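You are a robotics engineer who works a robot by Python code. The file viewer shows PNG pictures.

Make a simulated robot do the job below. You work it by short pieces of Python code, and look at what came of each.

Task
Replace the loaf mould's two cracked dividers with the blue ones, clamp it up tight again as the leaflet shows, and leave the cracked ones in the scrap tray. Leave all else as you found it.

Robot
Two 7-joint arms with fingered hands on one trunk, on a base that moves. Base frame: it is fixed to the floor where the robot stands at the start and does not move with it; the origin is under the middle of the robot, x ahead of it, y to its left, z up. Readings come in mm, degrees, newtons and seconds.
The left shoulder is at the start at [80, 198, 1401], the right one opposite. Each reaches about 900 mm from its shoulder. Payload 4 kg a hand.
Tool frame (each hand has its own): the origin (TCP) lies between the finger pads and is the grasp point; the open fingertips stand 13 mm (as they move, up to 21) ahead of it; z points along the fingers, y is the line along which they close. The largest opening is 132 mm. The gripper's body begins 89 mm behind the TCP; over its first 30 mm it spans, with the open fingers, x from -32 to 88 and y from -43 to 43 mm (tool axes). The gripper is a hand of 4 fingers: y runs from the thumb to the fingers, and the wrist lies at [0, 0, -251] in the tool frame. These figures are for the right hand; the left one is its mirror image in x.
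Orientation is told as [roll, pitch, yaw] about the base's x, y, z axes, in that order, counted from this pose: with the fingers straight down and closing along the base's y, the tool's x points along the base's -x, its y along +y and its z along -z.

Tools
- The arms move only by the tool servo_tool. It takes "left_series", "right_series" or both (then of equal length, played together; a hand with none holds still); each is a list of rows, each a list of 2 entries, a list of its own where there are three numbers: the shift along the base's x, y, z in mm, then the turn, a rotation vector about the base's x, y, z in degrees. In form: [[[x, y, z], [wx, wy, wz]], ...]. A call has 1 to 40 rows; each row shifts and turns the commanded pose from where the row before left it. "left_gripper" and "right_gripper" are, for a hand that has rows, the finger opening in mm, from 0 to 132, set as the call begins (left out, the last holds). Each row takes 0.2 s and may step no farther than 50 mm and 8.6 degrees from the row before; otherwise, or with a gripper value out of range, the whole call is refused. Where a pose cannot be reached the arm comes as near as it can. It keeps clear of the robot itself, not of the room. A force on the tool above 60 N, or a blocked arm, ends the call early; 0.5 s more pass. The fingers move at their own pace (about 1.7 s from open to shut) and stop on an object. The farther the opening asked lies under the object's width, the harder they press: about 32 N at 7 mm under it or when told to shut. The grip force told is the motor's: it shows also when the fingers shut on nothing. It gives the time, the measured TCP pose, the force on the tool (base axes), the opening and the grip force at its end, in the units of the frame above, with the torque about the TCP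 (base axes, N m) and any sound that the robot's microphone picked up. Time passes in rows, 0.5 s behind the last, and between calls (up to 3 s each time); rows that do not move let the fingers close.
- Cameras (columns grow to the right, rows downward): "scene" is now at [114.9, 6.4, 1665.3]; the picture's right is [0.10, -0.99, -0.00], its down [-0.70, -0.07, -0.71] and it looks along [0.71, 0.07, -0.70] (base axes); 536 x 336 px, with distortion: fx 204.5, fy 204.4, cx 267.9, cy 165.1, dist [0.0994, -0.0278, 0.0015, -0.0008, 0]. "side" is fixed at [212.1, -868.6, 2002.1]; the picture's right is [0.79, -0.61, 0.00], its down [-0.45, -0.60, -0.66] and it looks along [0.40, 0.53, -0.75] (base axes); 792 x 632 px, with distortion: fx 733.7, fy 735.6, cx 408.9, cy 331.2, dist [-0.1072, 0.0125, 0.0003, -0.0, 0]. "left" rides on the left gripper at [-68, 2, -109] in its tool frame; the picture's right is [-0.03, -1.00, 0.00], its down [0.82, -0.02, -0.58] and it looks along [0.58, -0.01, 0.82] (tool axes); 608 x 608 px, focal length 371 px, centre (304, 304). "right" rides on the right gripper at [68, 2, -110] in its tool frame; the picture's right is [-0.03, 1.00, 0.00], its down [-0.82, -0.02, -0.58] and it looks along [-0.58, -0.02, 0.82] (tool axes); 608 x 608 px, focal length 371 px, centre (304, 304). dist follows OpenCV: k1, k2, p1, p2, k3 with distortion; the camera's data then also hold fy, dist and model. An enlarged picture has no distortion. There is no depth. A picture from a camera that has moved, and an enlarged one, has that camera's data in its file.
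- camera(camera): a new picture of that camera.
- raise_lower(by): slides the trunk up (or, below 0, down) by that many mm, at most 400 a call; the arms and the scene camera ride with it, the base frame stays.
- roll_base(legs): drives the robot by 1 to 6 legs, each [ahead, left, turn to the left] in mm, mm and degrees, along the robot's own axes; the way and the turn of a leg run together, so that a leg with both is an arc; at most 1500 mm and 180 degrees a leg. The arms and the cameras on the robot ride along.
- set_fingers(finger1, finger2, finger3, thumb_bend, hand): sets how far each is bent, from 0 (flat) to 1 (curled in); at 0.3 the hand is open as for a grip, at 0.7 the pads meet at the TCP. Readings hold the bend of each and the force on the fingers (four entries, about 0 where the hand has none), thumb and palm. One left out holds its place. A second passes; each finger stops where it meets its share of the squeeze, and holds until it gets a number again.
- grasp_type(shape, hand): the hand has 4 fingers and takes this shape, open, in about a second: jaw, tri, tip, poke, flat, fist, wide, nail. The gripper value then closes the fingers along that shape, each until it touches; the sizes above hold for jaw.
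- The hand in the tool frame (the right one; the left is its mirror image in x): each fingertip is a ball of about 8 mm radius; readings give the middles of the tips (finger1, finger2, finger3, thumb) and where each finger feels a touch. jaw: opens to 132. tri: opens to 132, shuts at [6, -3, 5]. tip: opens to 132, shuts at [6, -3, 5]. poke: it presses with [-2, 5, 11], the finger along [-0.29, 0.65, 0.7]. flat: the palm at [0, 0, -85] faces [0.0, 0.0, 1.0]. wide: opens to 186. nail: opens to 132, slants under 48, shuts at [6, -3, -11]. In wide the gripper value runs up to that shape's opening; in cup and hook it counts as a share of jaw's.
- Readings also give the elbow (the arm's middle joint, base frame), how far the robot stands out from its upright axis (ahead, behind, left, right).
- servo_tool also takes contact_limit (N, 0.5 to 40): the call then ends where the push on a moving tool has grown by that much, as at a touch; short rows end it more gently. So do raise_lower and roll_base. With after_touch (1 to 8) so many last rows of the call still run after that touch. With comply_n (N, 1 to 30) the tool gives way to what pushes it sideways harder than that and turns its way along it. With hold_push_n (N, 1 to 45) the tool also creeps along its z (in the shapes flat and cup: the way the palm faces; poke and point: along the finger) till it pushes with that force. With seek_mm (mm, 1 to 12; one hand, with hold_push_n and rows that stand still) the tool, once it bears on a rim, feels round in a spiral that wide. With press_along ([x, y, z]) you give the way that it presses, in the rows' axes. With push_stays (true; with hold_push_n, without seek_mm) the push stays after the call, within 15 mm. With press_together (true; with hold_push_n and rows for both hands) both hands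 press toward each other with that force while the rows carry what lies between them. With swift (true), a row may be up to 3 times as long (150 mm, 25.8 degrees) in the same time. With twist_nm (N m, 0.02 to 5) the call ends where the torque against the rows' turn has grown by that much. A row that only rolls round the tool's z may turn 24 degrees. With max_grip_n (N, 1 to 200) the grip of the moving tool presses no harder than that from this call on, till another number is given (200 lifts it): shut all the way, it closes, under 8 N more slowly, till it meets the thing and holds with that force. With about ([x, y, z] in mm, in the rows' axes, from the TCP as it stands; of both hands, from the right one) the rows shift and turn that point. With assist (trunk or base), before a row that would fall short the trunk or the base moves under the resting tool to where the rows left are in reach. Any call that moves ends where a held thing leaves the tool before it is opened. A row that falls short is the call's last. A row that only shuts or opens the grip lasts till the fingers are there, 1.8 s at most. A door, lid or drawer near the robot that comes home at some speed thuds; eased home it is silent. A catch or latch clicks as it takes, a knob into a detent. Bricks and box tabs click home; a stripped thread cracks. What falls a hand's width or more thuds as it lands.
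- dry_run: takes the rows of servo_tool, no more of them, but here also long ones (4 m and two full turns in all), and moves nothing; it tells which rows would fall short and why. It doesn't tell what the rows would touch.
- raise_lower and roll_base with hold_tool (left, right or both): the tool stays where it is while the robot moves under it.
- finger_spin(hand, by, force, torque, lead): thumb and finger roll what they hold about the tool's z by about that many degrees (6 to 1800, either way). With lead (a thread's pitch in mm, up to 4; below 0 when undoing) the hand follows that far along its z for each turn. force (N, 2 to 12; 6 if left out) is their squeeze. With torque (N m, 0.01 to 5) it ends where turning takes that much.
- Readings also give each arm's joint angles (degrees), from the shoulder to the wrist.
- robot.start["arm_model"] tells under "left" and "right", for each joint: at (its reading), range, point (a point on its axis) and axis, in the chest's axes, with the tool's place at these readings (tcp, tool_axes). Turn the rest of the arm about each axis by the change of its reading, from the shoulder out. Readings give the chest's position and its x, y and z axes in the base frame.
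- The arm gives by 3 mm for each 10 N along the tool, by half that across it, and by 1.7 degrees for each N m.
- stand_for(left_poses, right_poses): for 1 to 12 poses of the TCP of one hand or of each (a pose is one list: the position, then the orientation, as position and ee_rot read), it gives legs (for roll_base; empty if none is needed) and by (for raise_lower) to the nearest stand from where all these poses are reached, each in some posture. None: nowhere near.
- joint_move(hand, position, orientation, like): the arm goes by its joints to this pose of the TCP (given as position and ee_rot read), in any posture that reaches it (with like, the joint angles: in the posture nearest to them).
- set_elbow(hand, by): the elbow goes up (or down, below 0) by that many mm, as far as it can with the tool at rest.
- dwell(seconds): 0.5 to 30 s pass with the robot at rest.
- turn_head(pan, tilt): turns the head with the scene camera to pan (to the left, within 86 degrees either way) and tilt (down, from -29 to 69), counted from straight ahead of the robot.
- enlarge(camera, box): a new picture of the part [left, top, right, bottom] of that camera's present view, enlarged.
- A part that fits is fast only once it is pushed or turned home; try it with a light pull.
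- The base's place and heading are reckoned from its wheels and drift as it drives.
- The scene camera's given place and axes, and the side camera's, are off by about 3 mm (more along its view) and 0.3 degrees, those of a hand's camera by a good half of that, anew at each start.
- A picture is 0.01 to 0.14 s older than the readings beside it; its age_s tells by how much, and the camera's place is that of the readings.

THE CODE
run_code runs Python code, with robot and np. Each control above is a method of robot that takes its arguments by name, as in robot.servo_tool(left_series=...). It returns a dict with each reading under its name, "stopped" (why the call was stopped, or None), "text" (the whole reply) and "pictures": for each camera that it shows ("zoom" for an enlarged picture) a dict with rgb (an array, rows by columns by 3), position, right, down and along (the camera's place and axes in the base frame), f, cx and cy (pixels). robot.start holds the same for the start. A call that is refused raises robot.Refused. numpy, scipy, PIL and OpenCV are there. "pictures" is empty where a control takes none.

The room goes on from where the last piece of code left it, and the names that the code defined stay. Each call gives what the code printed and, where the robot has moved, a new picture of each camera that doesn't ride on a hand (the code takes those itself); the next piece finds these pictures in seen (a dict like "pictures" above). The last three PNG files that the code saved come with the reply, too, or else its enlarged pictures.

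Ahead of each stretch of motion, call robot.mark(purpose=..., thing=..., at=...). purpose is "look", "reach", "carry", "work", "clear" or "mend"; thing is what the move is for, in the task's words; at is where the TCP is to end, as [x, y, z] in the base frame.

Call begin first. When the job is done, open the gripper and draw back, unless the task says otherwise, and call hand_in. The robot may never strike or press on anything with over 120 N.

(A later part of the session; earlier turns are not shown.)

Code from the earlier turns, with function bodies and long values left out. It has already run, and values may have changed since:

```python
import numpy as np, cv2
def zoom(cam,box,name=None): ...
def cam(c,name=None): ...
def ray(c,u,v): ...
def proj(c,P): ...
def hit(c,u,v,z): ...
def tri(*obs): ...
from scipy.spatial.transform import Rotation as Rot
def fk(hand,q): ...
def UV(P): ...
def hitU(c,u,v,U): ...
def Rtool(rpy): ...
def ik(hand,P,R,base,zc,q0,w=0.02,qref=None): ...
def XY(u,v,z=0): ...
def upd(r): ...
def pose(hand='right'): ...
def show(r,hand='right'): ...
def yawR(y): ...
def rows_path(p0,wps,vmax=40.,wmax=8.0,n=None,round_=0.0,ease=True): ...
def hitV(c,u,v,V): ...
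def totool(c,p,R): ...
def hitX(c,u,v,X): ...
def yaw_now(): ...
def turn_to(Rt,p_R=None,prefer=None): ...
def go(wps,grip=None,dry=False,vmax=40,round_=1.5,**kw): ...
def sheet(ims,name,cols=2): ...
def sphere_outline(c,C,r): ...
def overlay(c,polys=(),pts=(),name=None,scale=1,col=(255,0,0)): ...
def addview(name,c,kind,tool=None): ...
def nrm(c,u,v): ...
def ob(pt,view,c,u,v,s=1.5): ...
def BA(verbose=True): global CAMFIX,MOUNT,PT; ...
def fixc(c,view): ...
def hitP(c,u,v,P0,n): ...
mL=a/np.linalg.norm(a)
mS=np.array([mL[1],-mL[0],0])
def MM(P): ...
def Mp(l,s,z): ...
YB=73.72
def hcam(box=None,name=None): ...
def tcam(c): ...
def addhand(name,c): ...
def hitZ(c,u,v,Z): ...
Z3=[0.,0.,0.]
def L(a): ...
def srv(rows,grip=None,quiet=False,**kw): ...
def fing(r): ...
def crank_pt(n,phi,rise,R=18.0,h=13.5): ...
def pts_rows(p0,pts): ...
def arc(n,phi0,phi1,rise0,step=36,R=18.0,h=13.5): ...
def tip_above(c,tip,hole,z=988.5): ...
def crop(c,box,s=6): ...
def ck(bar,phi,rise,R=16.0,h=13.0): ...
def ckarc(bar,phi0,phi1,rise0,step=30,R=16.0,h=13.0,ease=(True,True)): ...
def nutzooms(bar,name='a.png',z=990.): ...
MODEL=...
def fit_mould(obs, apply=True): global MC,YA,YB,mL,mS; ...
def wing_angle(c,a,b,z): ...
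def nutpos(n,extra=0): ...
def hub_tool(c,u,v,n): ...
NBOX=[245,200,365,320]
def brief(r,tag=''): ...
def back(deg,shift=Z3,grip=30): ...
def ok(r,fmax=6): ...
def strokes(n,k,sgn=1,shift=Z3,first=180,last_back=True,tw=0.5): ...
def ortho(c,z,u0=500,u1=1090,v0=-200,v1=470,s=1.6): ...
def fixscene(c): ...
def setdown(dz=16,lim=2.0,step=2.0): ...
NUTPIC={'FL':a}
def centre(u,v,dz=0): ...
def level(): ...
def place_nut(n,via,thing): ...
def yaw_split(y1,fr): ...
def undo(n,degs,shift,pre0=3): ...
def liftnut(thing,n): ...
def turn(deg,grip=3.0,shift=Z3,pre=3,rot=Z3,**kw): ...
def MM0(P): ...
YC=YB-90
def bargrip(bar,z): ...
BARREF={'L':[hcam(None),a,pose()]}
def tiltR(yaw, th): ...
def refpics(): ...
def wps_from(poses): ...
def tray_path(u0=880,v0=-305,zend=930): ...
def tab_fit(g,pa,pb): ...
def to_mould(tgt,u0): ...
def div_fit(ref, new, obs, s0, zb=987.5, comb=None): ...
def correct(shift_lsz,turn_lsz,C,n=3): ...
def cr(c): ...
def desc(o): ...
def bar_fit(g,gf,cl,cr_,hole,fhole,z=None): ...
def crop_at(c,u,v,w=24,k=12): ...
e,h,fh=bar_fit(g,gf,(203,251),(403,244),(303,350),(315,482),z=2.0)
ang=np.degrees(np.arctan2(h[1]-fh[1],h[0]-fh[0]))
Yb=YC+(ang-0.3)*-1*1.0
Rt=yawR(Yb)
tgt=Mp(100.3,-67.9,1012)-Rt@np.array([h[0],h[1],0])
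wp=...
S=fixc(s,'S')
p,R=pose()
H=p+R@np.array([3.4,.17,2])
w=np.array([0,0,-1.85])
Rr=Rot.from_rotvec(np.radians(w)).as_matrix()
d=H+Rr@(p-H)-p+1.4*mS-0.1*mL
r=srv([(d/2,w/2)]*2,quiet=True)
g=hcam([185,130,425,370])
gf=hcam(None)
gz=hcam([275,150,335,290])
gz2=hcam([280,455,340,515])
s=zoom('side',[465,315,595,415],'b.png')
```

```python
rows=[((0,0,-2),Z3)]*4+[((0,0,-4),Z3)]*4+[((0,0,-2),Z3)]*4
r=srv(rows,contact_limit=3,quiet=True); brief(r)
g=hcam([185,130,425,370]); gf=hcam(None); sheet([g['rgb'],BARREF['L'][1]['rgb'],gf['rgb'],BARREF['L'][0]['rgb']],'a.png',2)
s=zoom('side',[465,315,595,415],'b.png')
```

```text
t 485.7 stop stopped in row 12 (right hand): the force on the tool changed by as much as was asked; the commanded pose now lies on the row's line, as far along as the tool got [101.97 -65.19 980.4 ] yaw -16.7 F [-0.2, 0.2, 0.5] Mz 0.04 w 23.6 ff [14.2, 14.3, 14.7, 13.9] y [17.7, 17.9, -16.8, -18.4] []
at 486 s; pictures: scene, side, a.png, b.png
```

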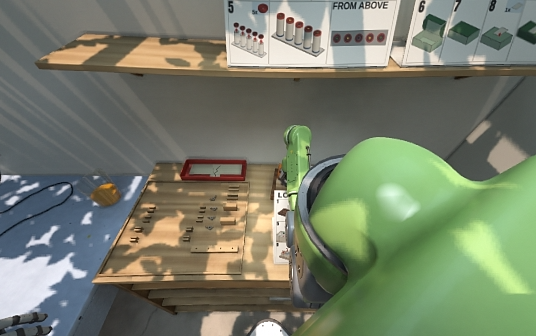

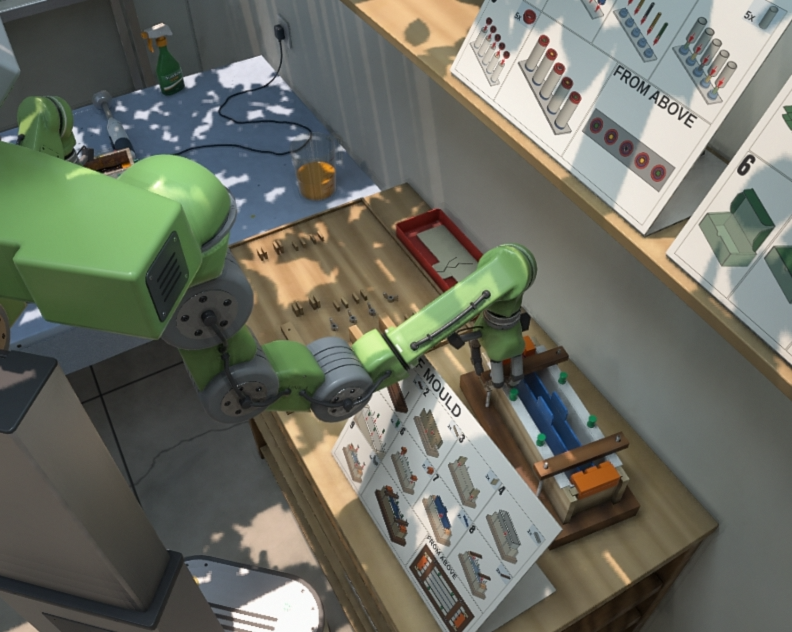

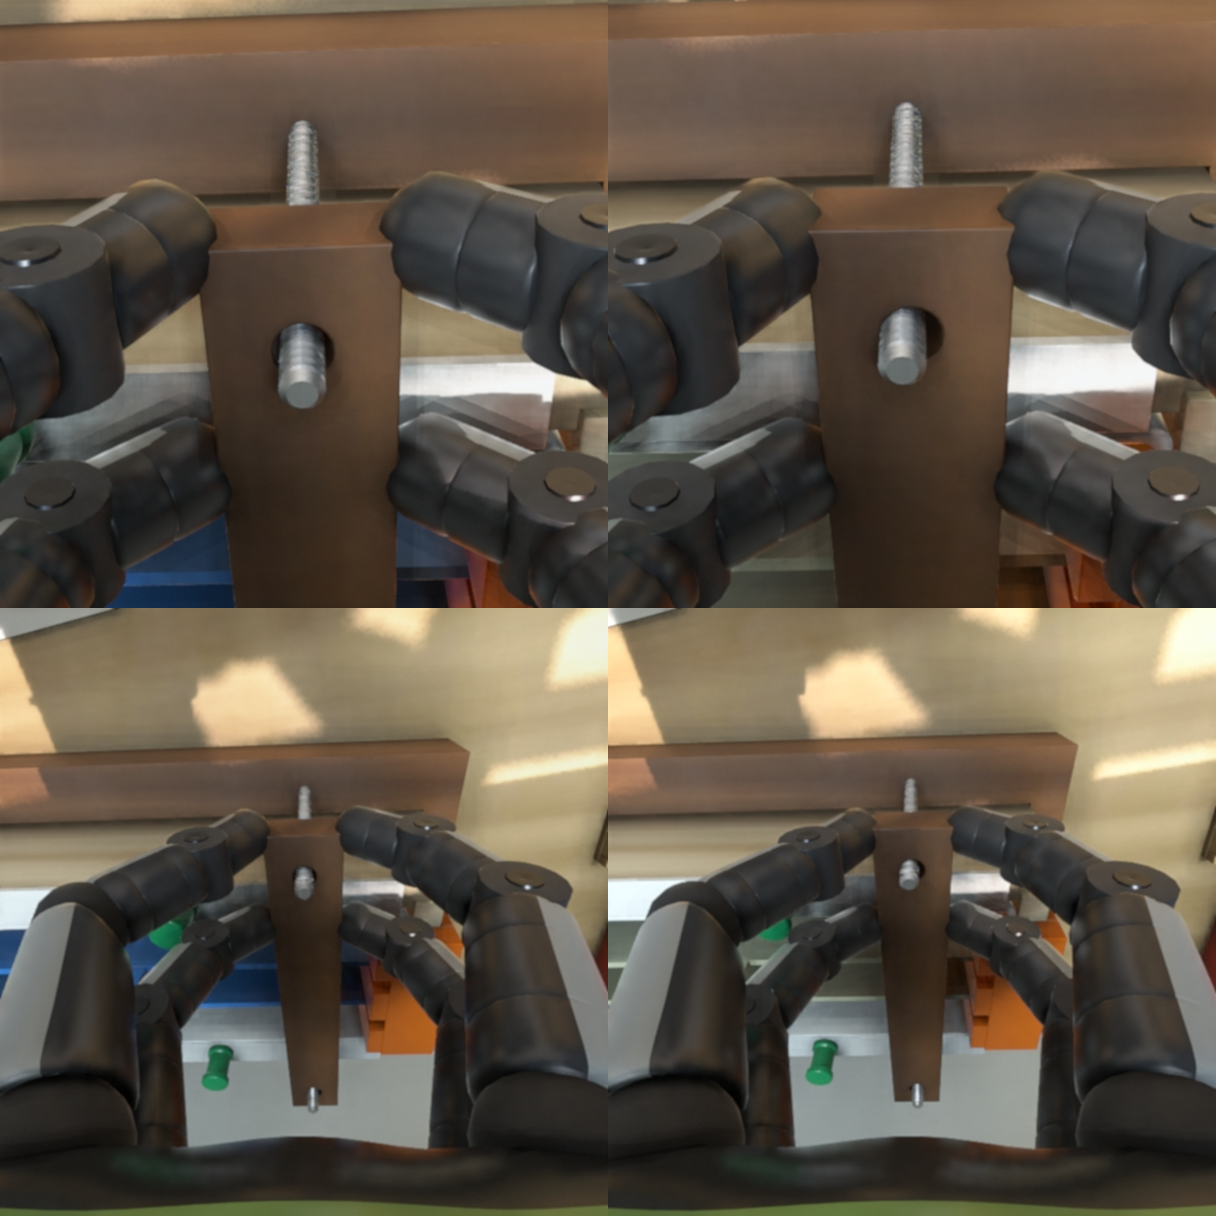

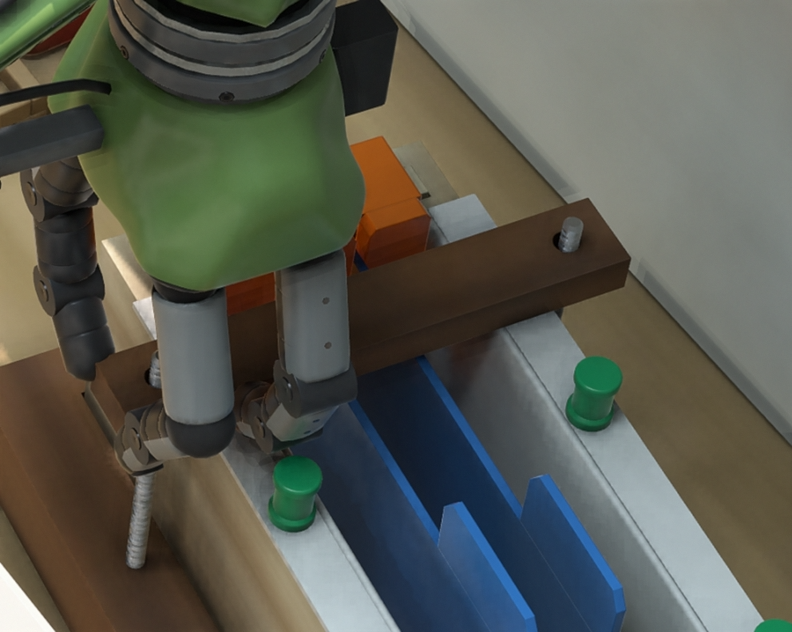

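```python
zoom('side',[335,400,475,560],'a.png'); zoom('side',[395,500,515,632],'b.png')
sheet([NUTPIC[k]['rgb'] for k in ('FL','NL','FR','NR')],'c.png',2)
for k in NUTPIC: print(k,UV(NUTPIC[k]['tool'][0]),np.degrees(np.arctan2(*(-NUTPIC[k]['tool'][1][[1,0],0]))))
print([j['range'] for j in robot.start['arm_model']['right']['joints']] if 'joints' in robot.start['arm_model']['right'] else robot.start['arm_model']['right'])
print({k:UV(Mp(*MODEL[k][:2],990)) for k in ('FL','NL','FR','NR')})
```

```text
FL [839.13 142.43 903.5 ] -64.80000000000001
NL [785.76 128.85 902.3 ] 82.4
FR [740.24 129.03 903.3 ] 82.2
NR [695.92 126.96 902.8 ] 82.5
{'at': [29.36, -41.35, 62.38, 96.23, 109.02, 160.49, -10.35], 'range': [[-107.0, 107.0], [-66.0, 124.0], [-26.0, 95.0], [2.0, 147.0], [-164.0, 164.0], [-164.0, 164.0], [-172.0, 172.0]], 'point': [[76.6, -195.9, 100.6], [76.8, -196.0, 0.5], [-19.6, -141.7, -125.8], [62.6, -187.9, -269.4], [152.6, -238.6, -256.5], [313.1, -328.9, -161.0], [313.4, -329.0, -231.0]], 'axis': [[0.0023, -0.0011, -1.0], [-0.4903, -0.8715, -0.0002], [-0.4903, -0.8715, -0.0002], [-0.4903, -0.8715, -0.0002], [0.7737, -0.4354, 0.4603], [0.8538, -0.1564, -0.4965], [0.0041, -0.0012, -1.0]], 'slides': [False, False, False, False, False, False, False], 'tcp': [314.1, -329.2, -412.3], 'tool_axes': [[-1.0, 0.0002, -0.0041], [0.0002, 1.0, -0.0012], [0.0041, -0.0012, -1.0]]}
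{'FL': array([ 980.79, -234.77,  990.  ]), 'NL': array([ 846.69, -214.7 ,  990.  ]), 'FR': array([ 951.11, -431.74,  990.  ]), 'NR': array([ 817.34, -411.42,  990.  ])}
at 486 s; pictures: a.png, b.png, c.png
```

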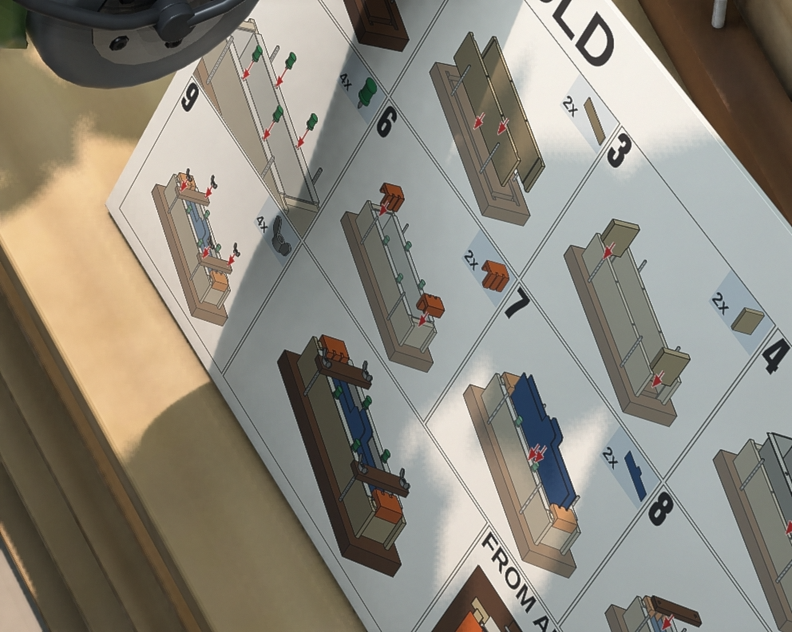

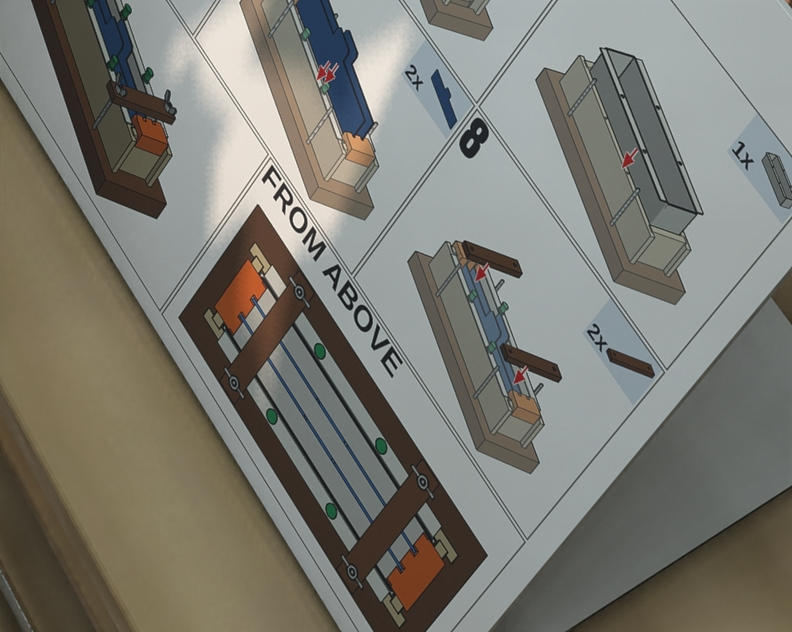

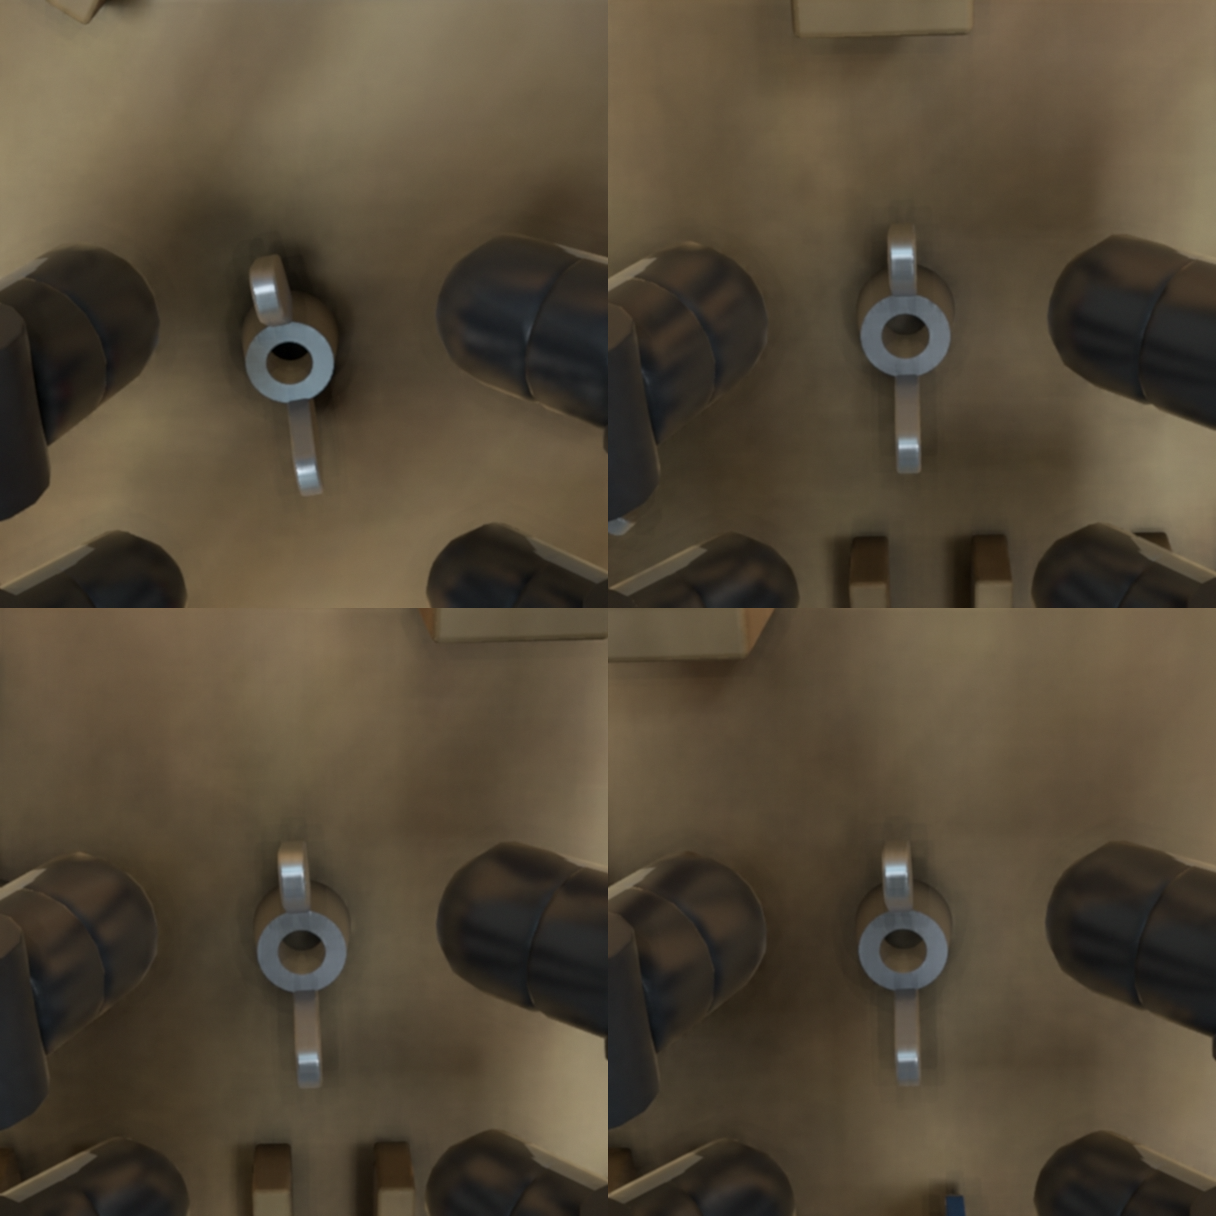

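```python
HUBPX=dict(FL=((289,362),(266,280),(309,485)),NL=((297,336),(293,245),(300,465)),FR=((301,344),(293,258),(309,470)),NR=((295,342),(289,260),(300,465)))
NSP={}
for k,(h_,w1,w2) in HUBPX.items():
    c=NUTPIC[k]; P=hit(c,*h_,865.5); dd=hit(c,*w1,874)-hit(c,*w2,874)
    yw=np.degrees(np.arctan2(-dd[1],-dd[0])); NSP[k]=(P,yw); print(k,UV(P),round(yw,1),c['cx'],c['cy'])
p=pose()[0]; robot.mark(purpose='clear',thing='left clamp bar',at=L(p+[0,0,30]))
r=srv([(Z3,Z3),((0,0,1),Z3),((0,0,4),Z3),((0,0,10),Z3),((0,0,15),Z3)],grip=33,quiet=True); brief(r)
s=zoom('side',[465,315,595,415],'b.png')
P,yw=NSP['NL']; p=pose()[0]
wp=wps_from([(XY(855,-150,1030),yawR(0)),(XY(850,-70,1025),yawR(20)),(XY(795,85,975),yawR(62)),(np.r_[P[:2],925],yawR(yw)),(np.r_[P[:2],895],yawR(yw))])
if ok(r) and go(wp,dry=True,vmax=40,round_=.8):
    robot.mark(purpose='reach',thing='wing nut (near left)',at=L(np.r_[P[:2],874]))
    r=go(wp,grip=30,vmax=40,round_=.8); print(UV(pose()[0]))
    g=hcam([245,170,365,290],'a.png')
```

```text
FL [839.05 139.15 865.5 ] -55.9 301.0 559.4
NL [786.42 127.21 865.5 ] 82.5 301.0 559.4
FR [740.65 129.17 865.5 ] 84.7 301.0 559.4
NR [697.15 126.75 865.5 ] 83.7 301.0 559.4
 t 487.9 stop None [  99.9  -64.8 1011.5] yaw -16.7 F [-0.9, -0.5, -0.5] Mz 0.01 w 34.1 ff [0.0, 0.0, 0.0, 0.0] y [23.4, 23.5, -24.3, -23.5] []
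every row is in reach
t 492.2 stop: None | p [797.7, 23.2, 895.9] rot [0.4, -0.1, 82.5] F [0.5, 0.0, 0.2] M [0.0, 0.01, -0.04] w 29.0 g 0.1
   q [7.3, 22.6, 20.2, 49.1, 143.6, 112.3, 3.9] elbow [540.7, -147.1, 1173.0] chest [183.4, -157.7, 1427.5]
[787.62 128.5  895.9 ]
at 492 s; pictures: scene, side, b.png, a.png
```

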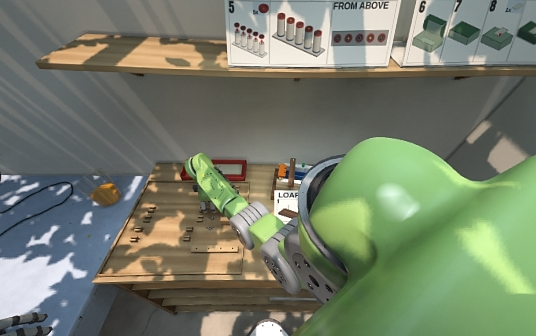

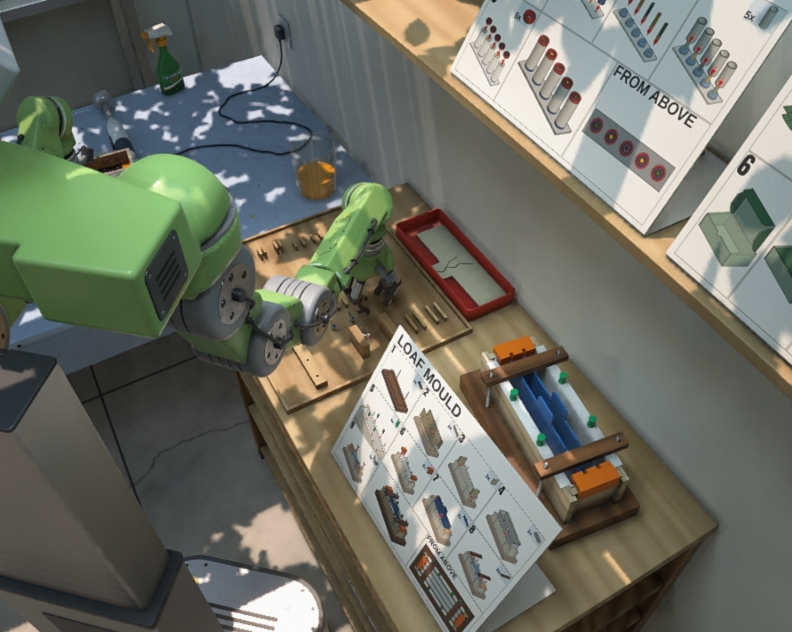

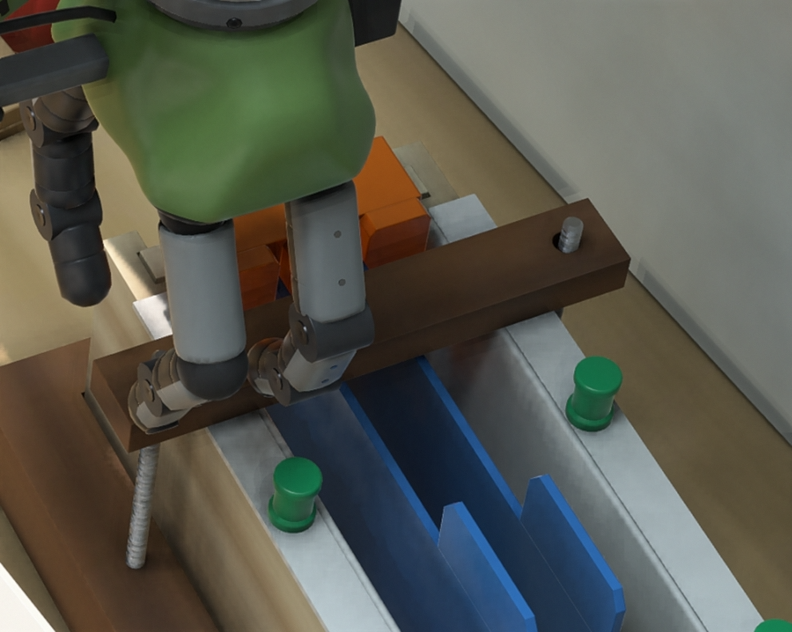

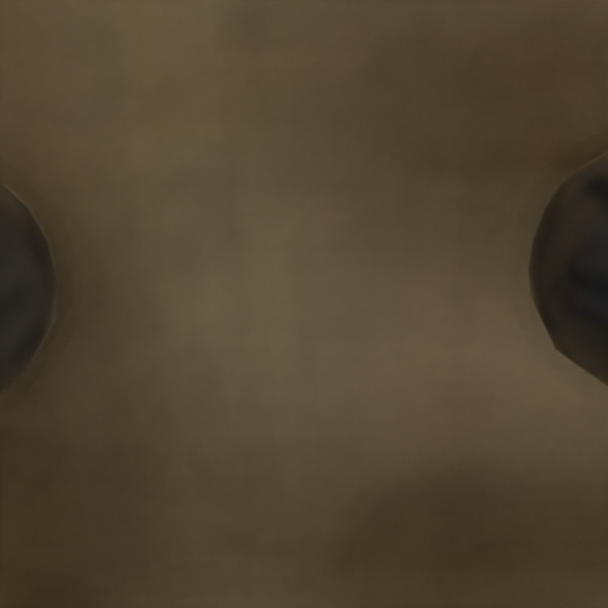

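```python
gf=hcam(None,'a.png'); zoom('side',[310,260,430,360],'b.png'); g=hcam([205,120,405,320],'c.png')
print(proj(gf,NSP['NL'][0]))
```

```text
[306.85 237.43]
at 492 s; pictures: a.png, b.png, c.png
```

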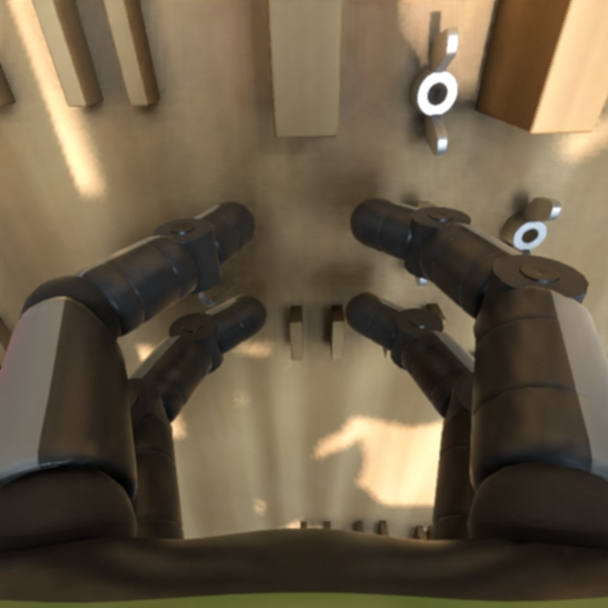

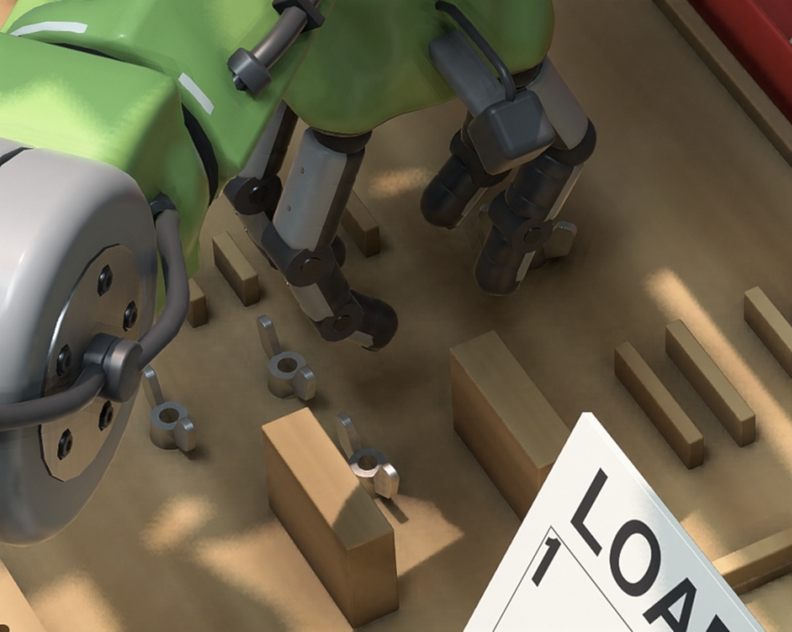

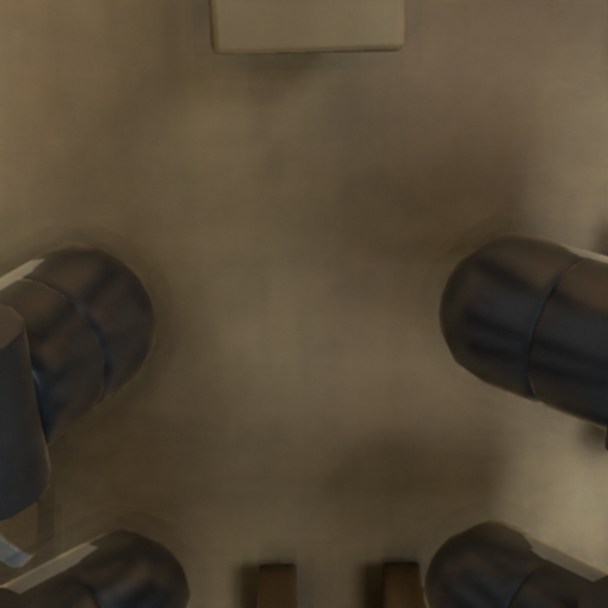

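```python
print(r['text'])
g=hcam([385,20,495,165],'a.png'); s=zoom('side',[345,310,395,350],'b.png'); c=zoom('scene',[190,185,250,240],'c.png')
print(UV(hit(gf,437,93,865.5)), UV(hit(gf,530,235,865.5)))
```

```text
clock: 492.2
left_position: [377.6, 406.5, 1060.1]
left_ee_rot: [0.0, 0.2, 40.5]
left_ft_force: [0.8, 0.3, -0.1]
left_moment: [0.02, -0.01, -0.01]
left_width: 131.9
left_grasp_force: 0.1
left_shape: jaw
left_bend: [0.3, 0.3, 0.3, 0.3]
left_finger forces: [0.0, 0.0, 0.1, 0.0, 0.0, 0.0]
left_fingertips: [[-18.2, 73.5, 4.6], [17.8, 74.6, 4.8], [17.9, -74.5, 4.5], [-17.4, -74.2, 5.1]]
left_joint angles: [13.5, -3.3, 66.6, 52.0, 114.4, 154.5, -169.1]
left_elbow: [204.3, 168.1, 1214.5]
right_position: [797.7, 23.2, 895.9]
right_ee_rot: [0.4, -0.1, 82.5]
right_ft_force: [0.5, 0.0, 0.2]
right_moment: [0.0, 0.01, -0.04]
right_width: 29.0
right_grasp_force: 0.1
right_shape: jaw
right_bend: [0.61, 0.61, 0.61, 0.61]
right_finger forces: [0.0, 0.1, 0.1, 0.0, 0.0, 0.1]
right_fingertips: [[18.2, 23.0, 4.5], [-18.4, 22.3, 5.7], [-18.7, -22.3, 5.3], [17.7, -23.7, 5.3]]
right_joint angles: [7.3, 22.6, 20.2, 49.1, 143.6, 112.3, 3.9]
right_elbow: [540.7, -147.1, 1173.0]
right joints allow a turn about the tool's z of: [170.0, -180.0]
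trunk travel left (down, up): [-828.0, 12.0]
robot x, y, heading: [178.9, -161.6, 40.6]
stands out: [651.0, 275.0, 385.0, 332.0]
chest position: [183.4, -157.7, 1427.5]
chest axes: [[0.7603, 0.6496, -0.0028], [-0.6496, 0.7603, 0.0], [0.0021, 0.0018, 1.0]]
head pan, tilt: [-48.1, 48.0]
[743.15  77.22 865.5 ] [696.33 128.46 865.5 ]
at 492 s; pictures: a.png, b.png, c.png
```

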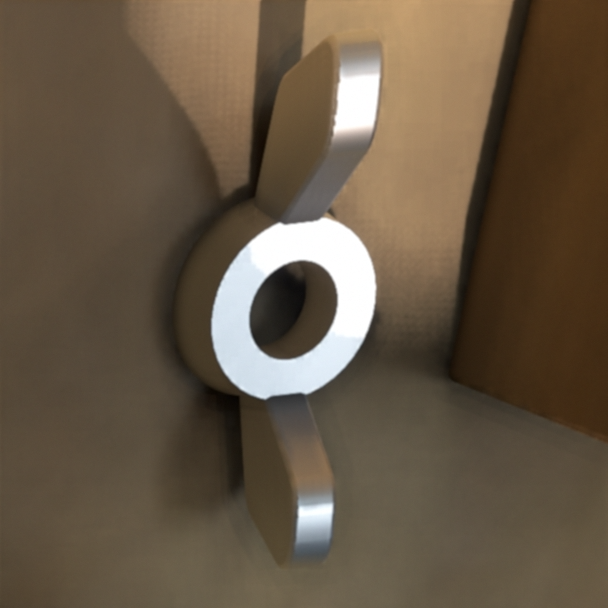

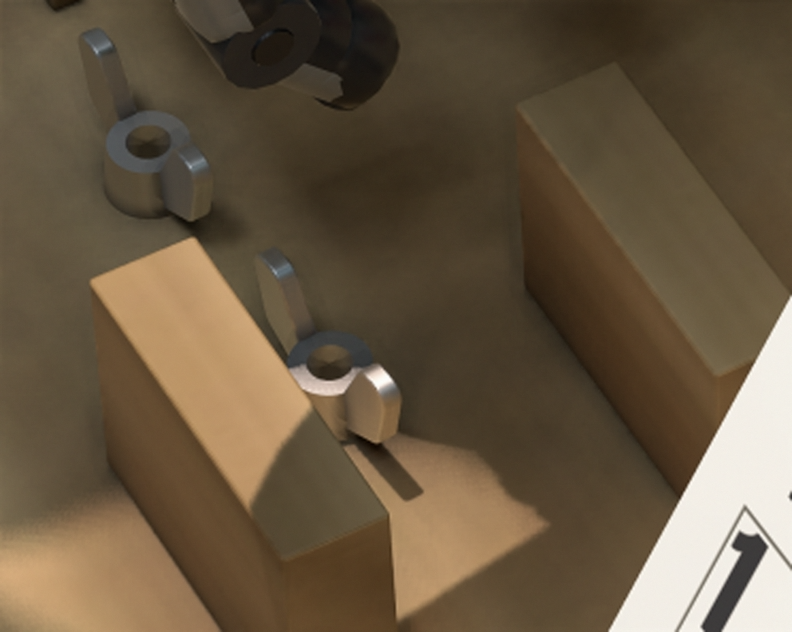

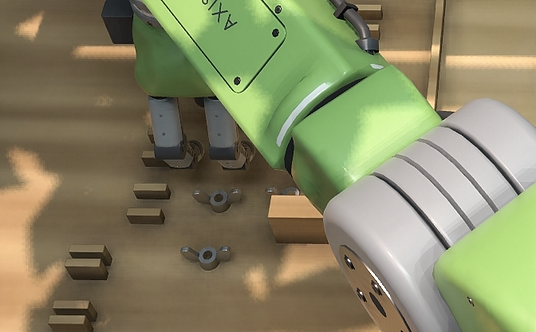

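```python
P,yw=NSP['FR']; p=pose()[0]
robot.mark(purpose='reach',thing='wing nut (far right)',at=L(np.r_[P[:2],874]))
wp=wps_from([((p+np.r_[P[:2],896])/2+[0,0,6],yawR(83.5)),(np.r_[P[:2],894],yawR(yw))])
r=go(wp,vmax=18,round_=.8); print(UV(pose()[0]))
g=hcam([245,170,365,290],'a.png'); gf=hcam(None,'b.png')
```

```text
t 493.5 stop: None | p [751.2, 30.3, 894.2] rot [-0.4, 0.3, 84.8] F [0.0, 0.0, -0.6] M [-0.01, 0.01, 0.03] w 29.0 g 0.0
   q [3.2, 13.0, 24.9, 58.8, 139.3, 119.0, 2.3] elbow [505.1, -155.4, 1144.1] chest [182.4, -159.2, 1420.4]
[740.59 129.38 894.2 ]
at 494 s; pictures: scene, side, a.png, b.png
```

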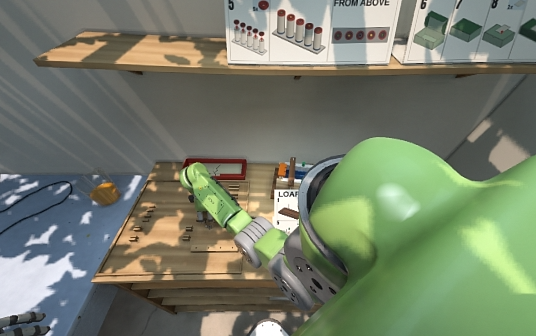

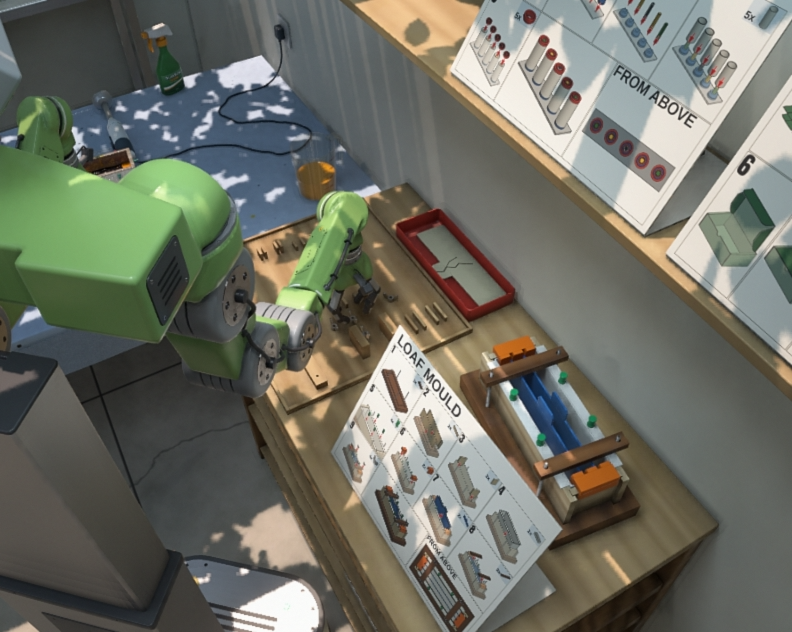

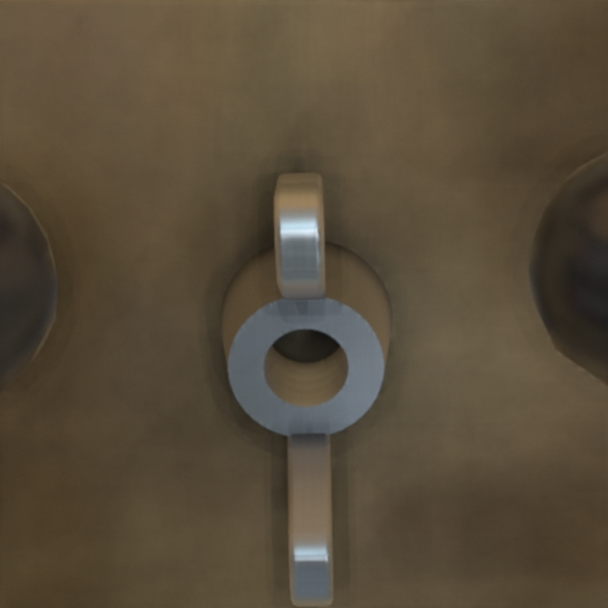

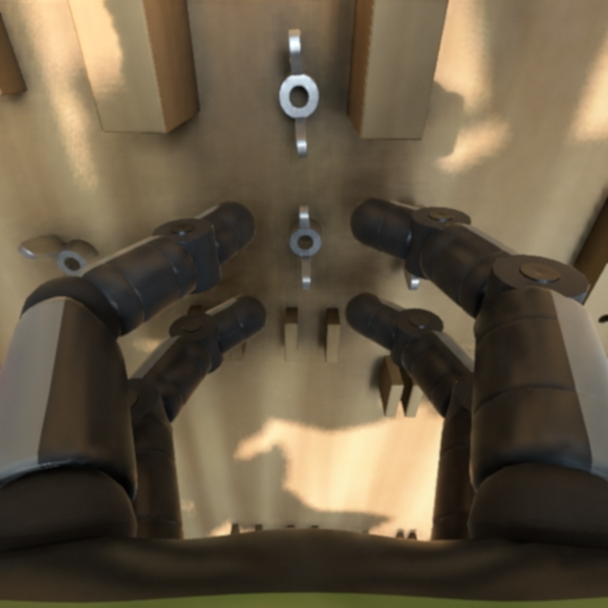

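```python
GREF_blocks=gf
T=tcam(g); p,R=pose()
z=p[2]-865.5
print(z,hitZ(T,306.5,367,z),np.linalg.norm(hitZ(T,228,367,z)-hitZ(T,385,367,z)), hitZ(T,300,230,z-9),hitZ(T,312,590,z-9))
for nm,(u,v,zz) in dict(nut=(299,96,865.5),nb1=(361,138,896),nb2=(423,139,896),nb_base=(347,112,856.5),fb1=(165,134,896),fb2=(101,131,896),fb_base=(200,112,856.5)).items(): print(nm,UV(hit(gf,u,v,zz)))
```

```text
28.700000000000045 [-0.04  0.41 28.7 ] 12.479070679256639 [15.   0.3 19.7] [-15.31   0.5   19.7 ]
nut [743.45  77.61 865.5 ]
nb1 [726.3  84.  896. ]
nb2 [709.85  83.94 896.  ]
nb_base [726.73  83.16 856.5 ]
fb1 [778.29  83.96 896.  ]
fb2 [795.12  83.54 896.  ]
fb_base [778.48  84.07 856.5 ]
at 494 s; pictures: none, as the robot has not moved
```

```python
def nut_down(xy,dz,dyaw=0.):
    p,R=pose(); d=R@np.array([xy[0],xy[1],dz]); lv=level()+np.array([0,0,dyaw])
    r=srv([(d*.4,lv*.5),(d*.4,lv*.5),(d*.2,Z3)],quiet=True,grip=20); brief(r); return r
r=nut_down((-0.04,0.3),19.4)
g0=hcam(NBOX)
r=srv([(Z3,Z3)]*2,grip=0,max_grip_n=5,quiet=True); brief(r); print(UV(pose()[0]))
g=hcam(NBOX); sheet([g0['rgb'],g['rgb']],'a.png',2)
```

```text
t 494.6 stop None [ 425.81 -223.66  873.1 ] yaw 84.7 F [0.5, -1.0, -0.5] Mz 0.01 w 19.8 ff [0.1, 0.0, 0.1, 0.0] y [17.3, 16.6, -16.9, -16.8] []
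 t 496.1 stop None [ 425.71 -223.63  872.9 ] yaw 84.7 F [-0.1, 0.0, -0.1] Mz -0.02 w 0.0 ff [3.6, 2.6, 2.6, 3.7] y [10.3, 7.9, -5.6, -5.5] []
[739.85 128.88 872.9 ]
at 496 s; pictures: scene, side, a.png
```

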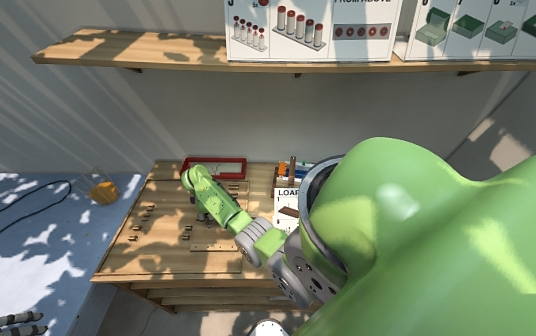

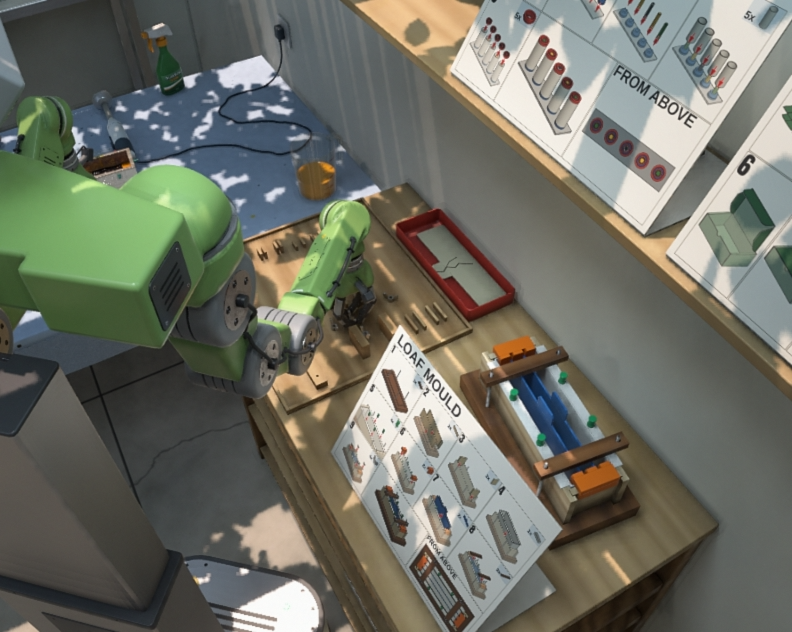

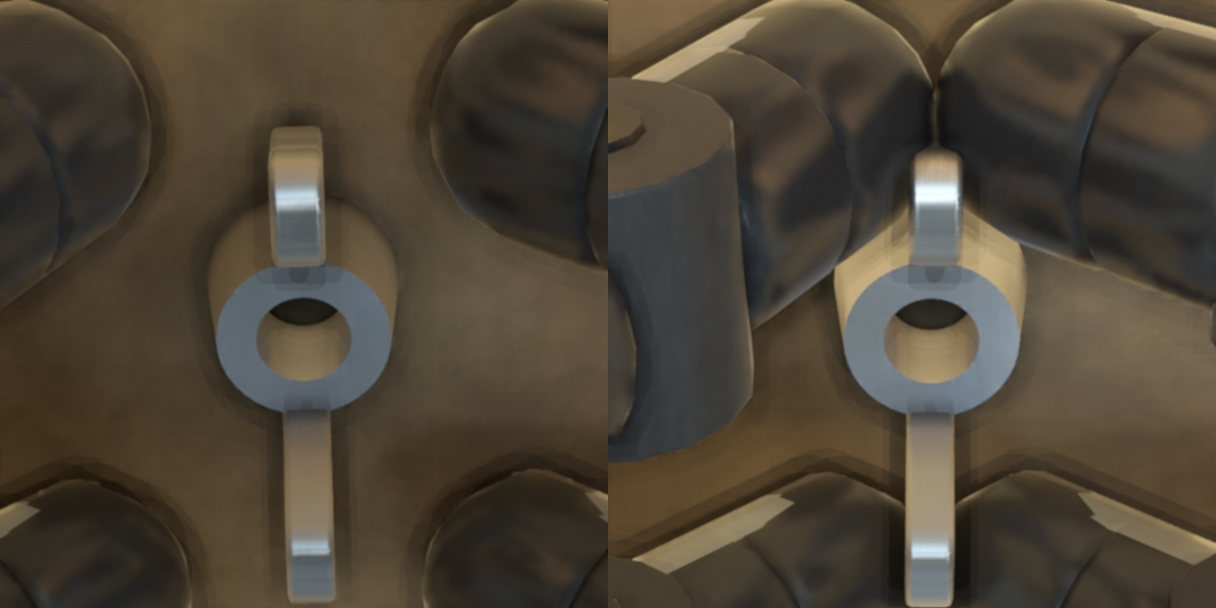

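```python
STUD={'FR':(-98.6,67.3),'NR':(-98.7,-68.2),'NL':(100.9,-67.8),'FL':(100.9,67.7)}
def held_off(g,u,v,z=9.5): return hitZ(tcam(g),u,v,z)
off=held_off(g,323,341); print(off)
Rt=yawR(YB); tgt=Mp(*STUD['FR'],1015)-Rt@np.array([off[0],off[1],0])
robot.mark(purpose='carry',thing='wing nut (far right)',at=L(tgt-[0,0,12]))
p=pose()[0]
wp=wps_from([(p+[0,0,40],yawR(84.7)),(XY(785,80,980),yawR(83)),(XY(860,-90,1033),yawR(79)),(XY(925,-330,1035),yawR(75)),(tgt+[0,0,14]+6*mL,yawR(YB)),(tgt,yawR(YB))])
if go(wp,dry=True,vmax=36,round_=.8):
    r=go(wp,vmax=36,round_=.8); brief(r)
    g=hcam(NBOX); g2=hcam([245,140,365,260]); sheet([g['rgb'],g2['rgb']],'a.png',2); s=zoom('side',[595,405,655,455],'b.png')
```

```text
[-0.59  1.57  9.5 ]
every row is in reach
t 501.6 stop: None | p [885.8, -555.6, 1015.0] rot [-0.1, 0.0, 74.0] F [0.0, 0.0, 0.0] M [0.0, -0.02, -0.01] w 0.0 g 3.5
   q [70.4, 44.3, 22.5, 32.5, 137.5, 122.9, -56.5] elbow [615.3, -400.1, 1253.8] chest [183.5, -161.3, 1406.8]
 t 501.6 stop None [ -99.65   68.16 1015.  ] yaw 74.0 F [0.0, 0.0, 0.0] Mz -0.01 w 0.0 ff [3.6, 2.2, 2.6, 3.5] y [8.9, 7.9, -5.6, -5.5] []
at 502 s; pictures: scene, side, a.png, b.png
```

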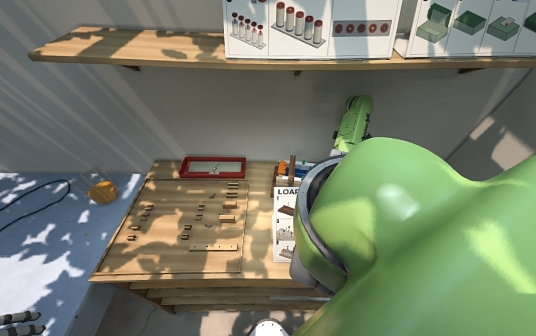

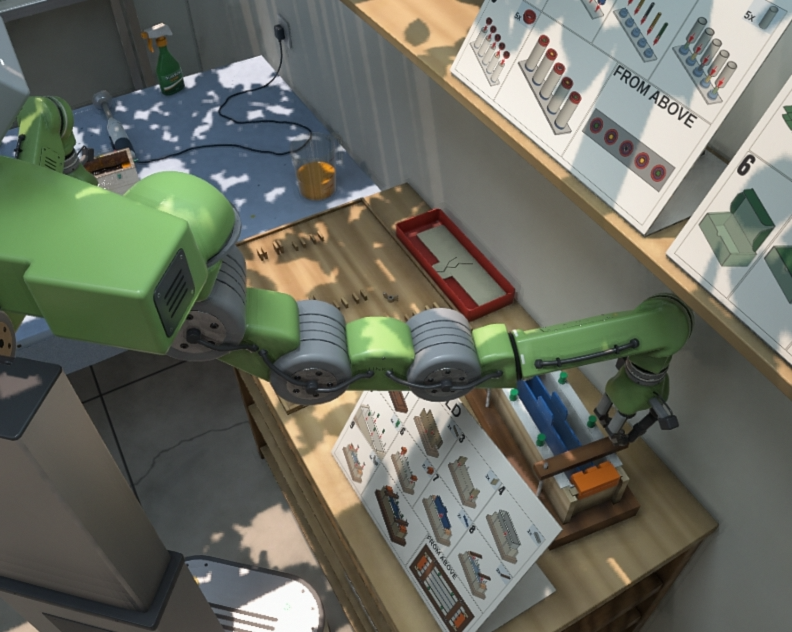

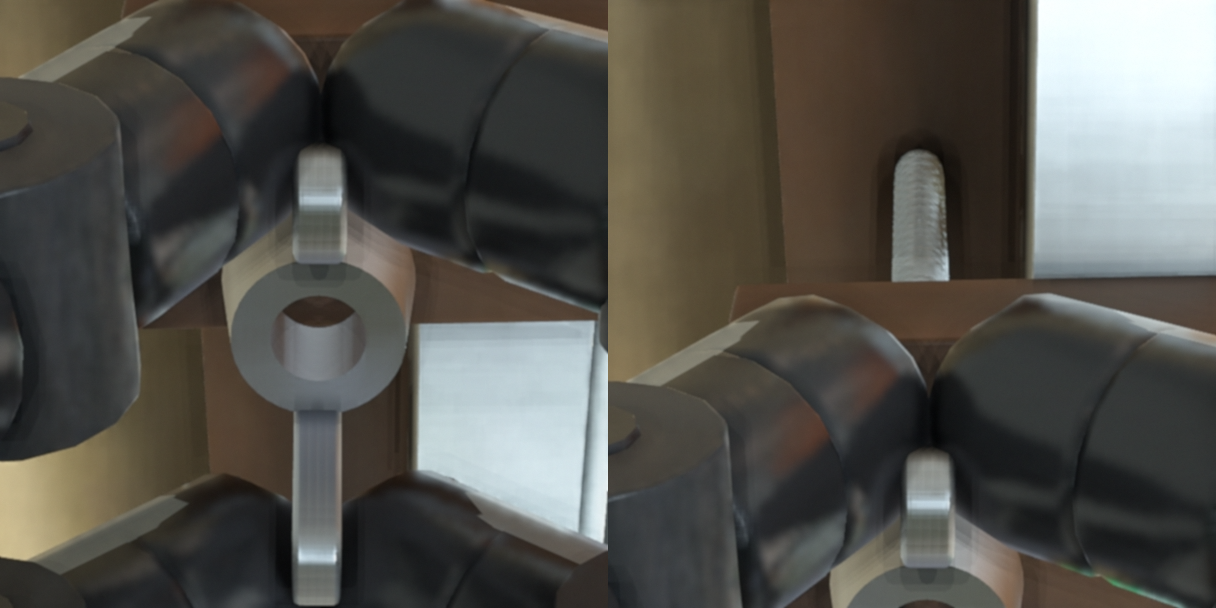

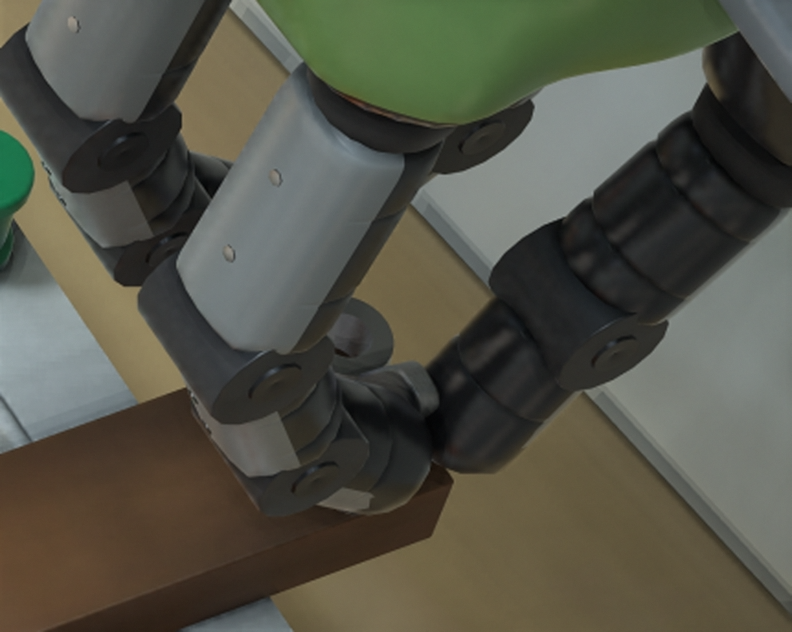

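```python
H=hit(g,319,338,pose()[0][2]-9.5); print('hub',MM(H))
print('base',[MM(hit(g2,311,163,z)) for z in (883,885,887)])
print('shaft',[MM(hit(g2,313,278,z)) for z in (930,935,940,945)])
print('bar edge near cam',MM(hit(g2,330,340,981)),MM(hit(g2,330,281,967)),'far edge',MM(hit(g,180,327,981)),MM(hit(g,500,322,981)),'end',MM(hit(g2,127,287,967)))
S=fixc(s,'S'); print('side hub',[MM(hit(S,352,342,z)) for z in (1004.5,1005.5,1006.5)])
```

```text
hub [ -99.31   66.88 1005.5 ]
base [array([-98.1,  67.4, 883. ]), array([-98.67,  67.39, 885.  ]), array([-99.23,  67.38, 887.  ])]
shaft [array([-99.68,  67.19, 930.  ]), array([-101.4 ,   67.16,  935.  ]), array([-103.12,   67.13,  940.  ]), array([-104.84,   67.11,  945.  ])]
bar edge near cam [-112.27   65.68  981.  ] [-112.1    65.56  967.  ] far edge [-86.73  78.96 981.  ] [-86.6   51.52 981.  ] end [-111.99   82.65  967.  ]
side hub [array([-100.96,   68.34, 1004.5 ]), array([-101.45,   67.77, 1005.5 ]), array([-101.94,   67.21, 1006.5 ])]
at 502 s; pictures: none, as the robot has not moved
```

```python
d=0.7*mL+0.4*mS
r=srv([(d+[0,0,-1.5],Z3)]+[((0,0,-2),Z3)]*3+[((0,0,-1.2),Z3)]*6,contact_limit=1.5,quiet=True); brief(r)
g=hcam(NBOX); g2=hcam([245,150,365,270]); sheet([g['rgb'],g2['rgb']],'a.png',2); s=zoom('side',[595,405,655,455],'b.png')
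```

```text
t 504.3 stop stopped in row 10 (right hand): the force on the tool changed by as much as was asked; the commanded pose now lies on the row's line, as far along as the tool got [ -97.43   68.98 1001.4 ] yaw 74.0 F [-1.9, 1.8, -1.3] Mz -0.01 w 0.0 ff [4.9, 3.4, 2.5, 3.9] y [10.2, 7.9, -5.6, -5.5] []
at 504 s; pictures: scene, side, a.png, b.png
```

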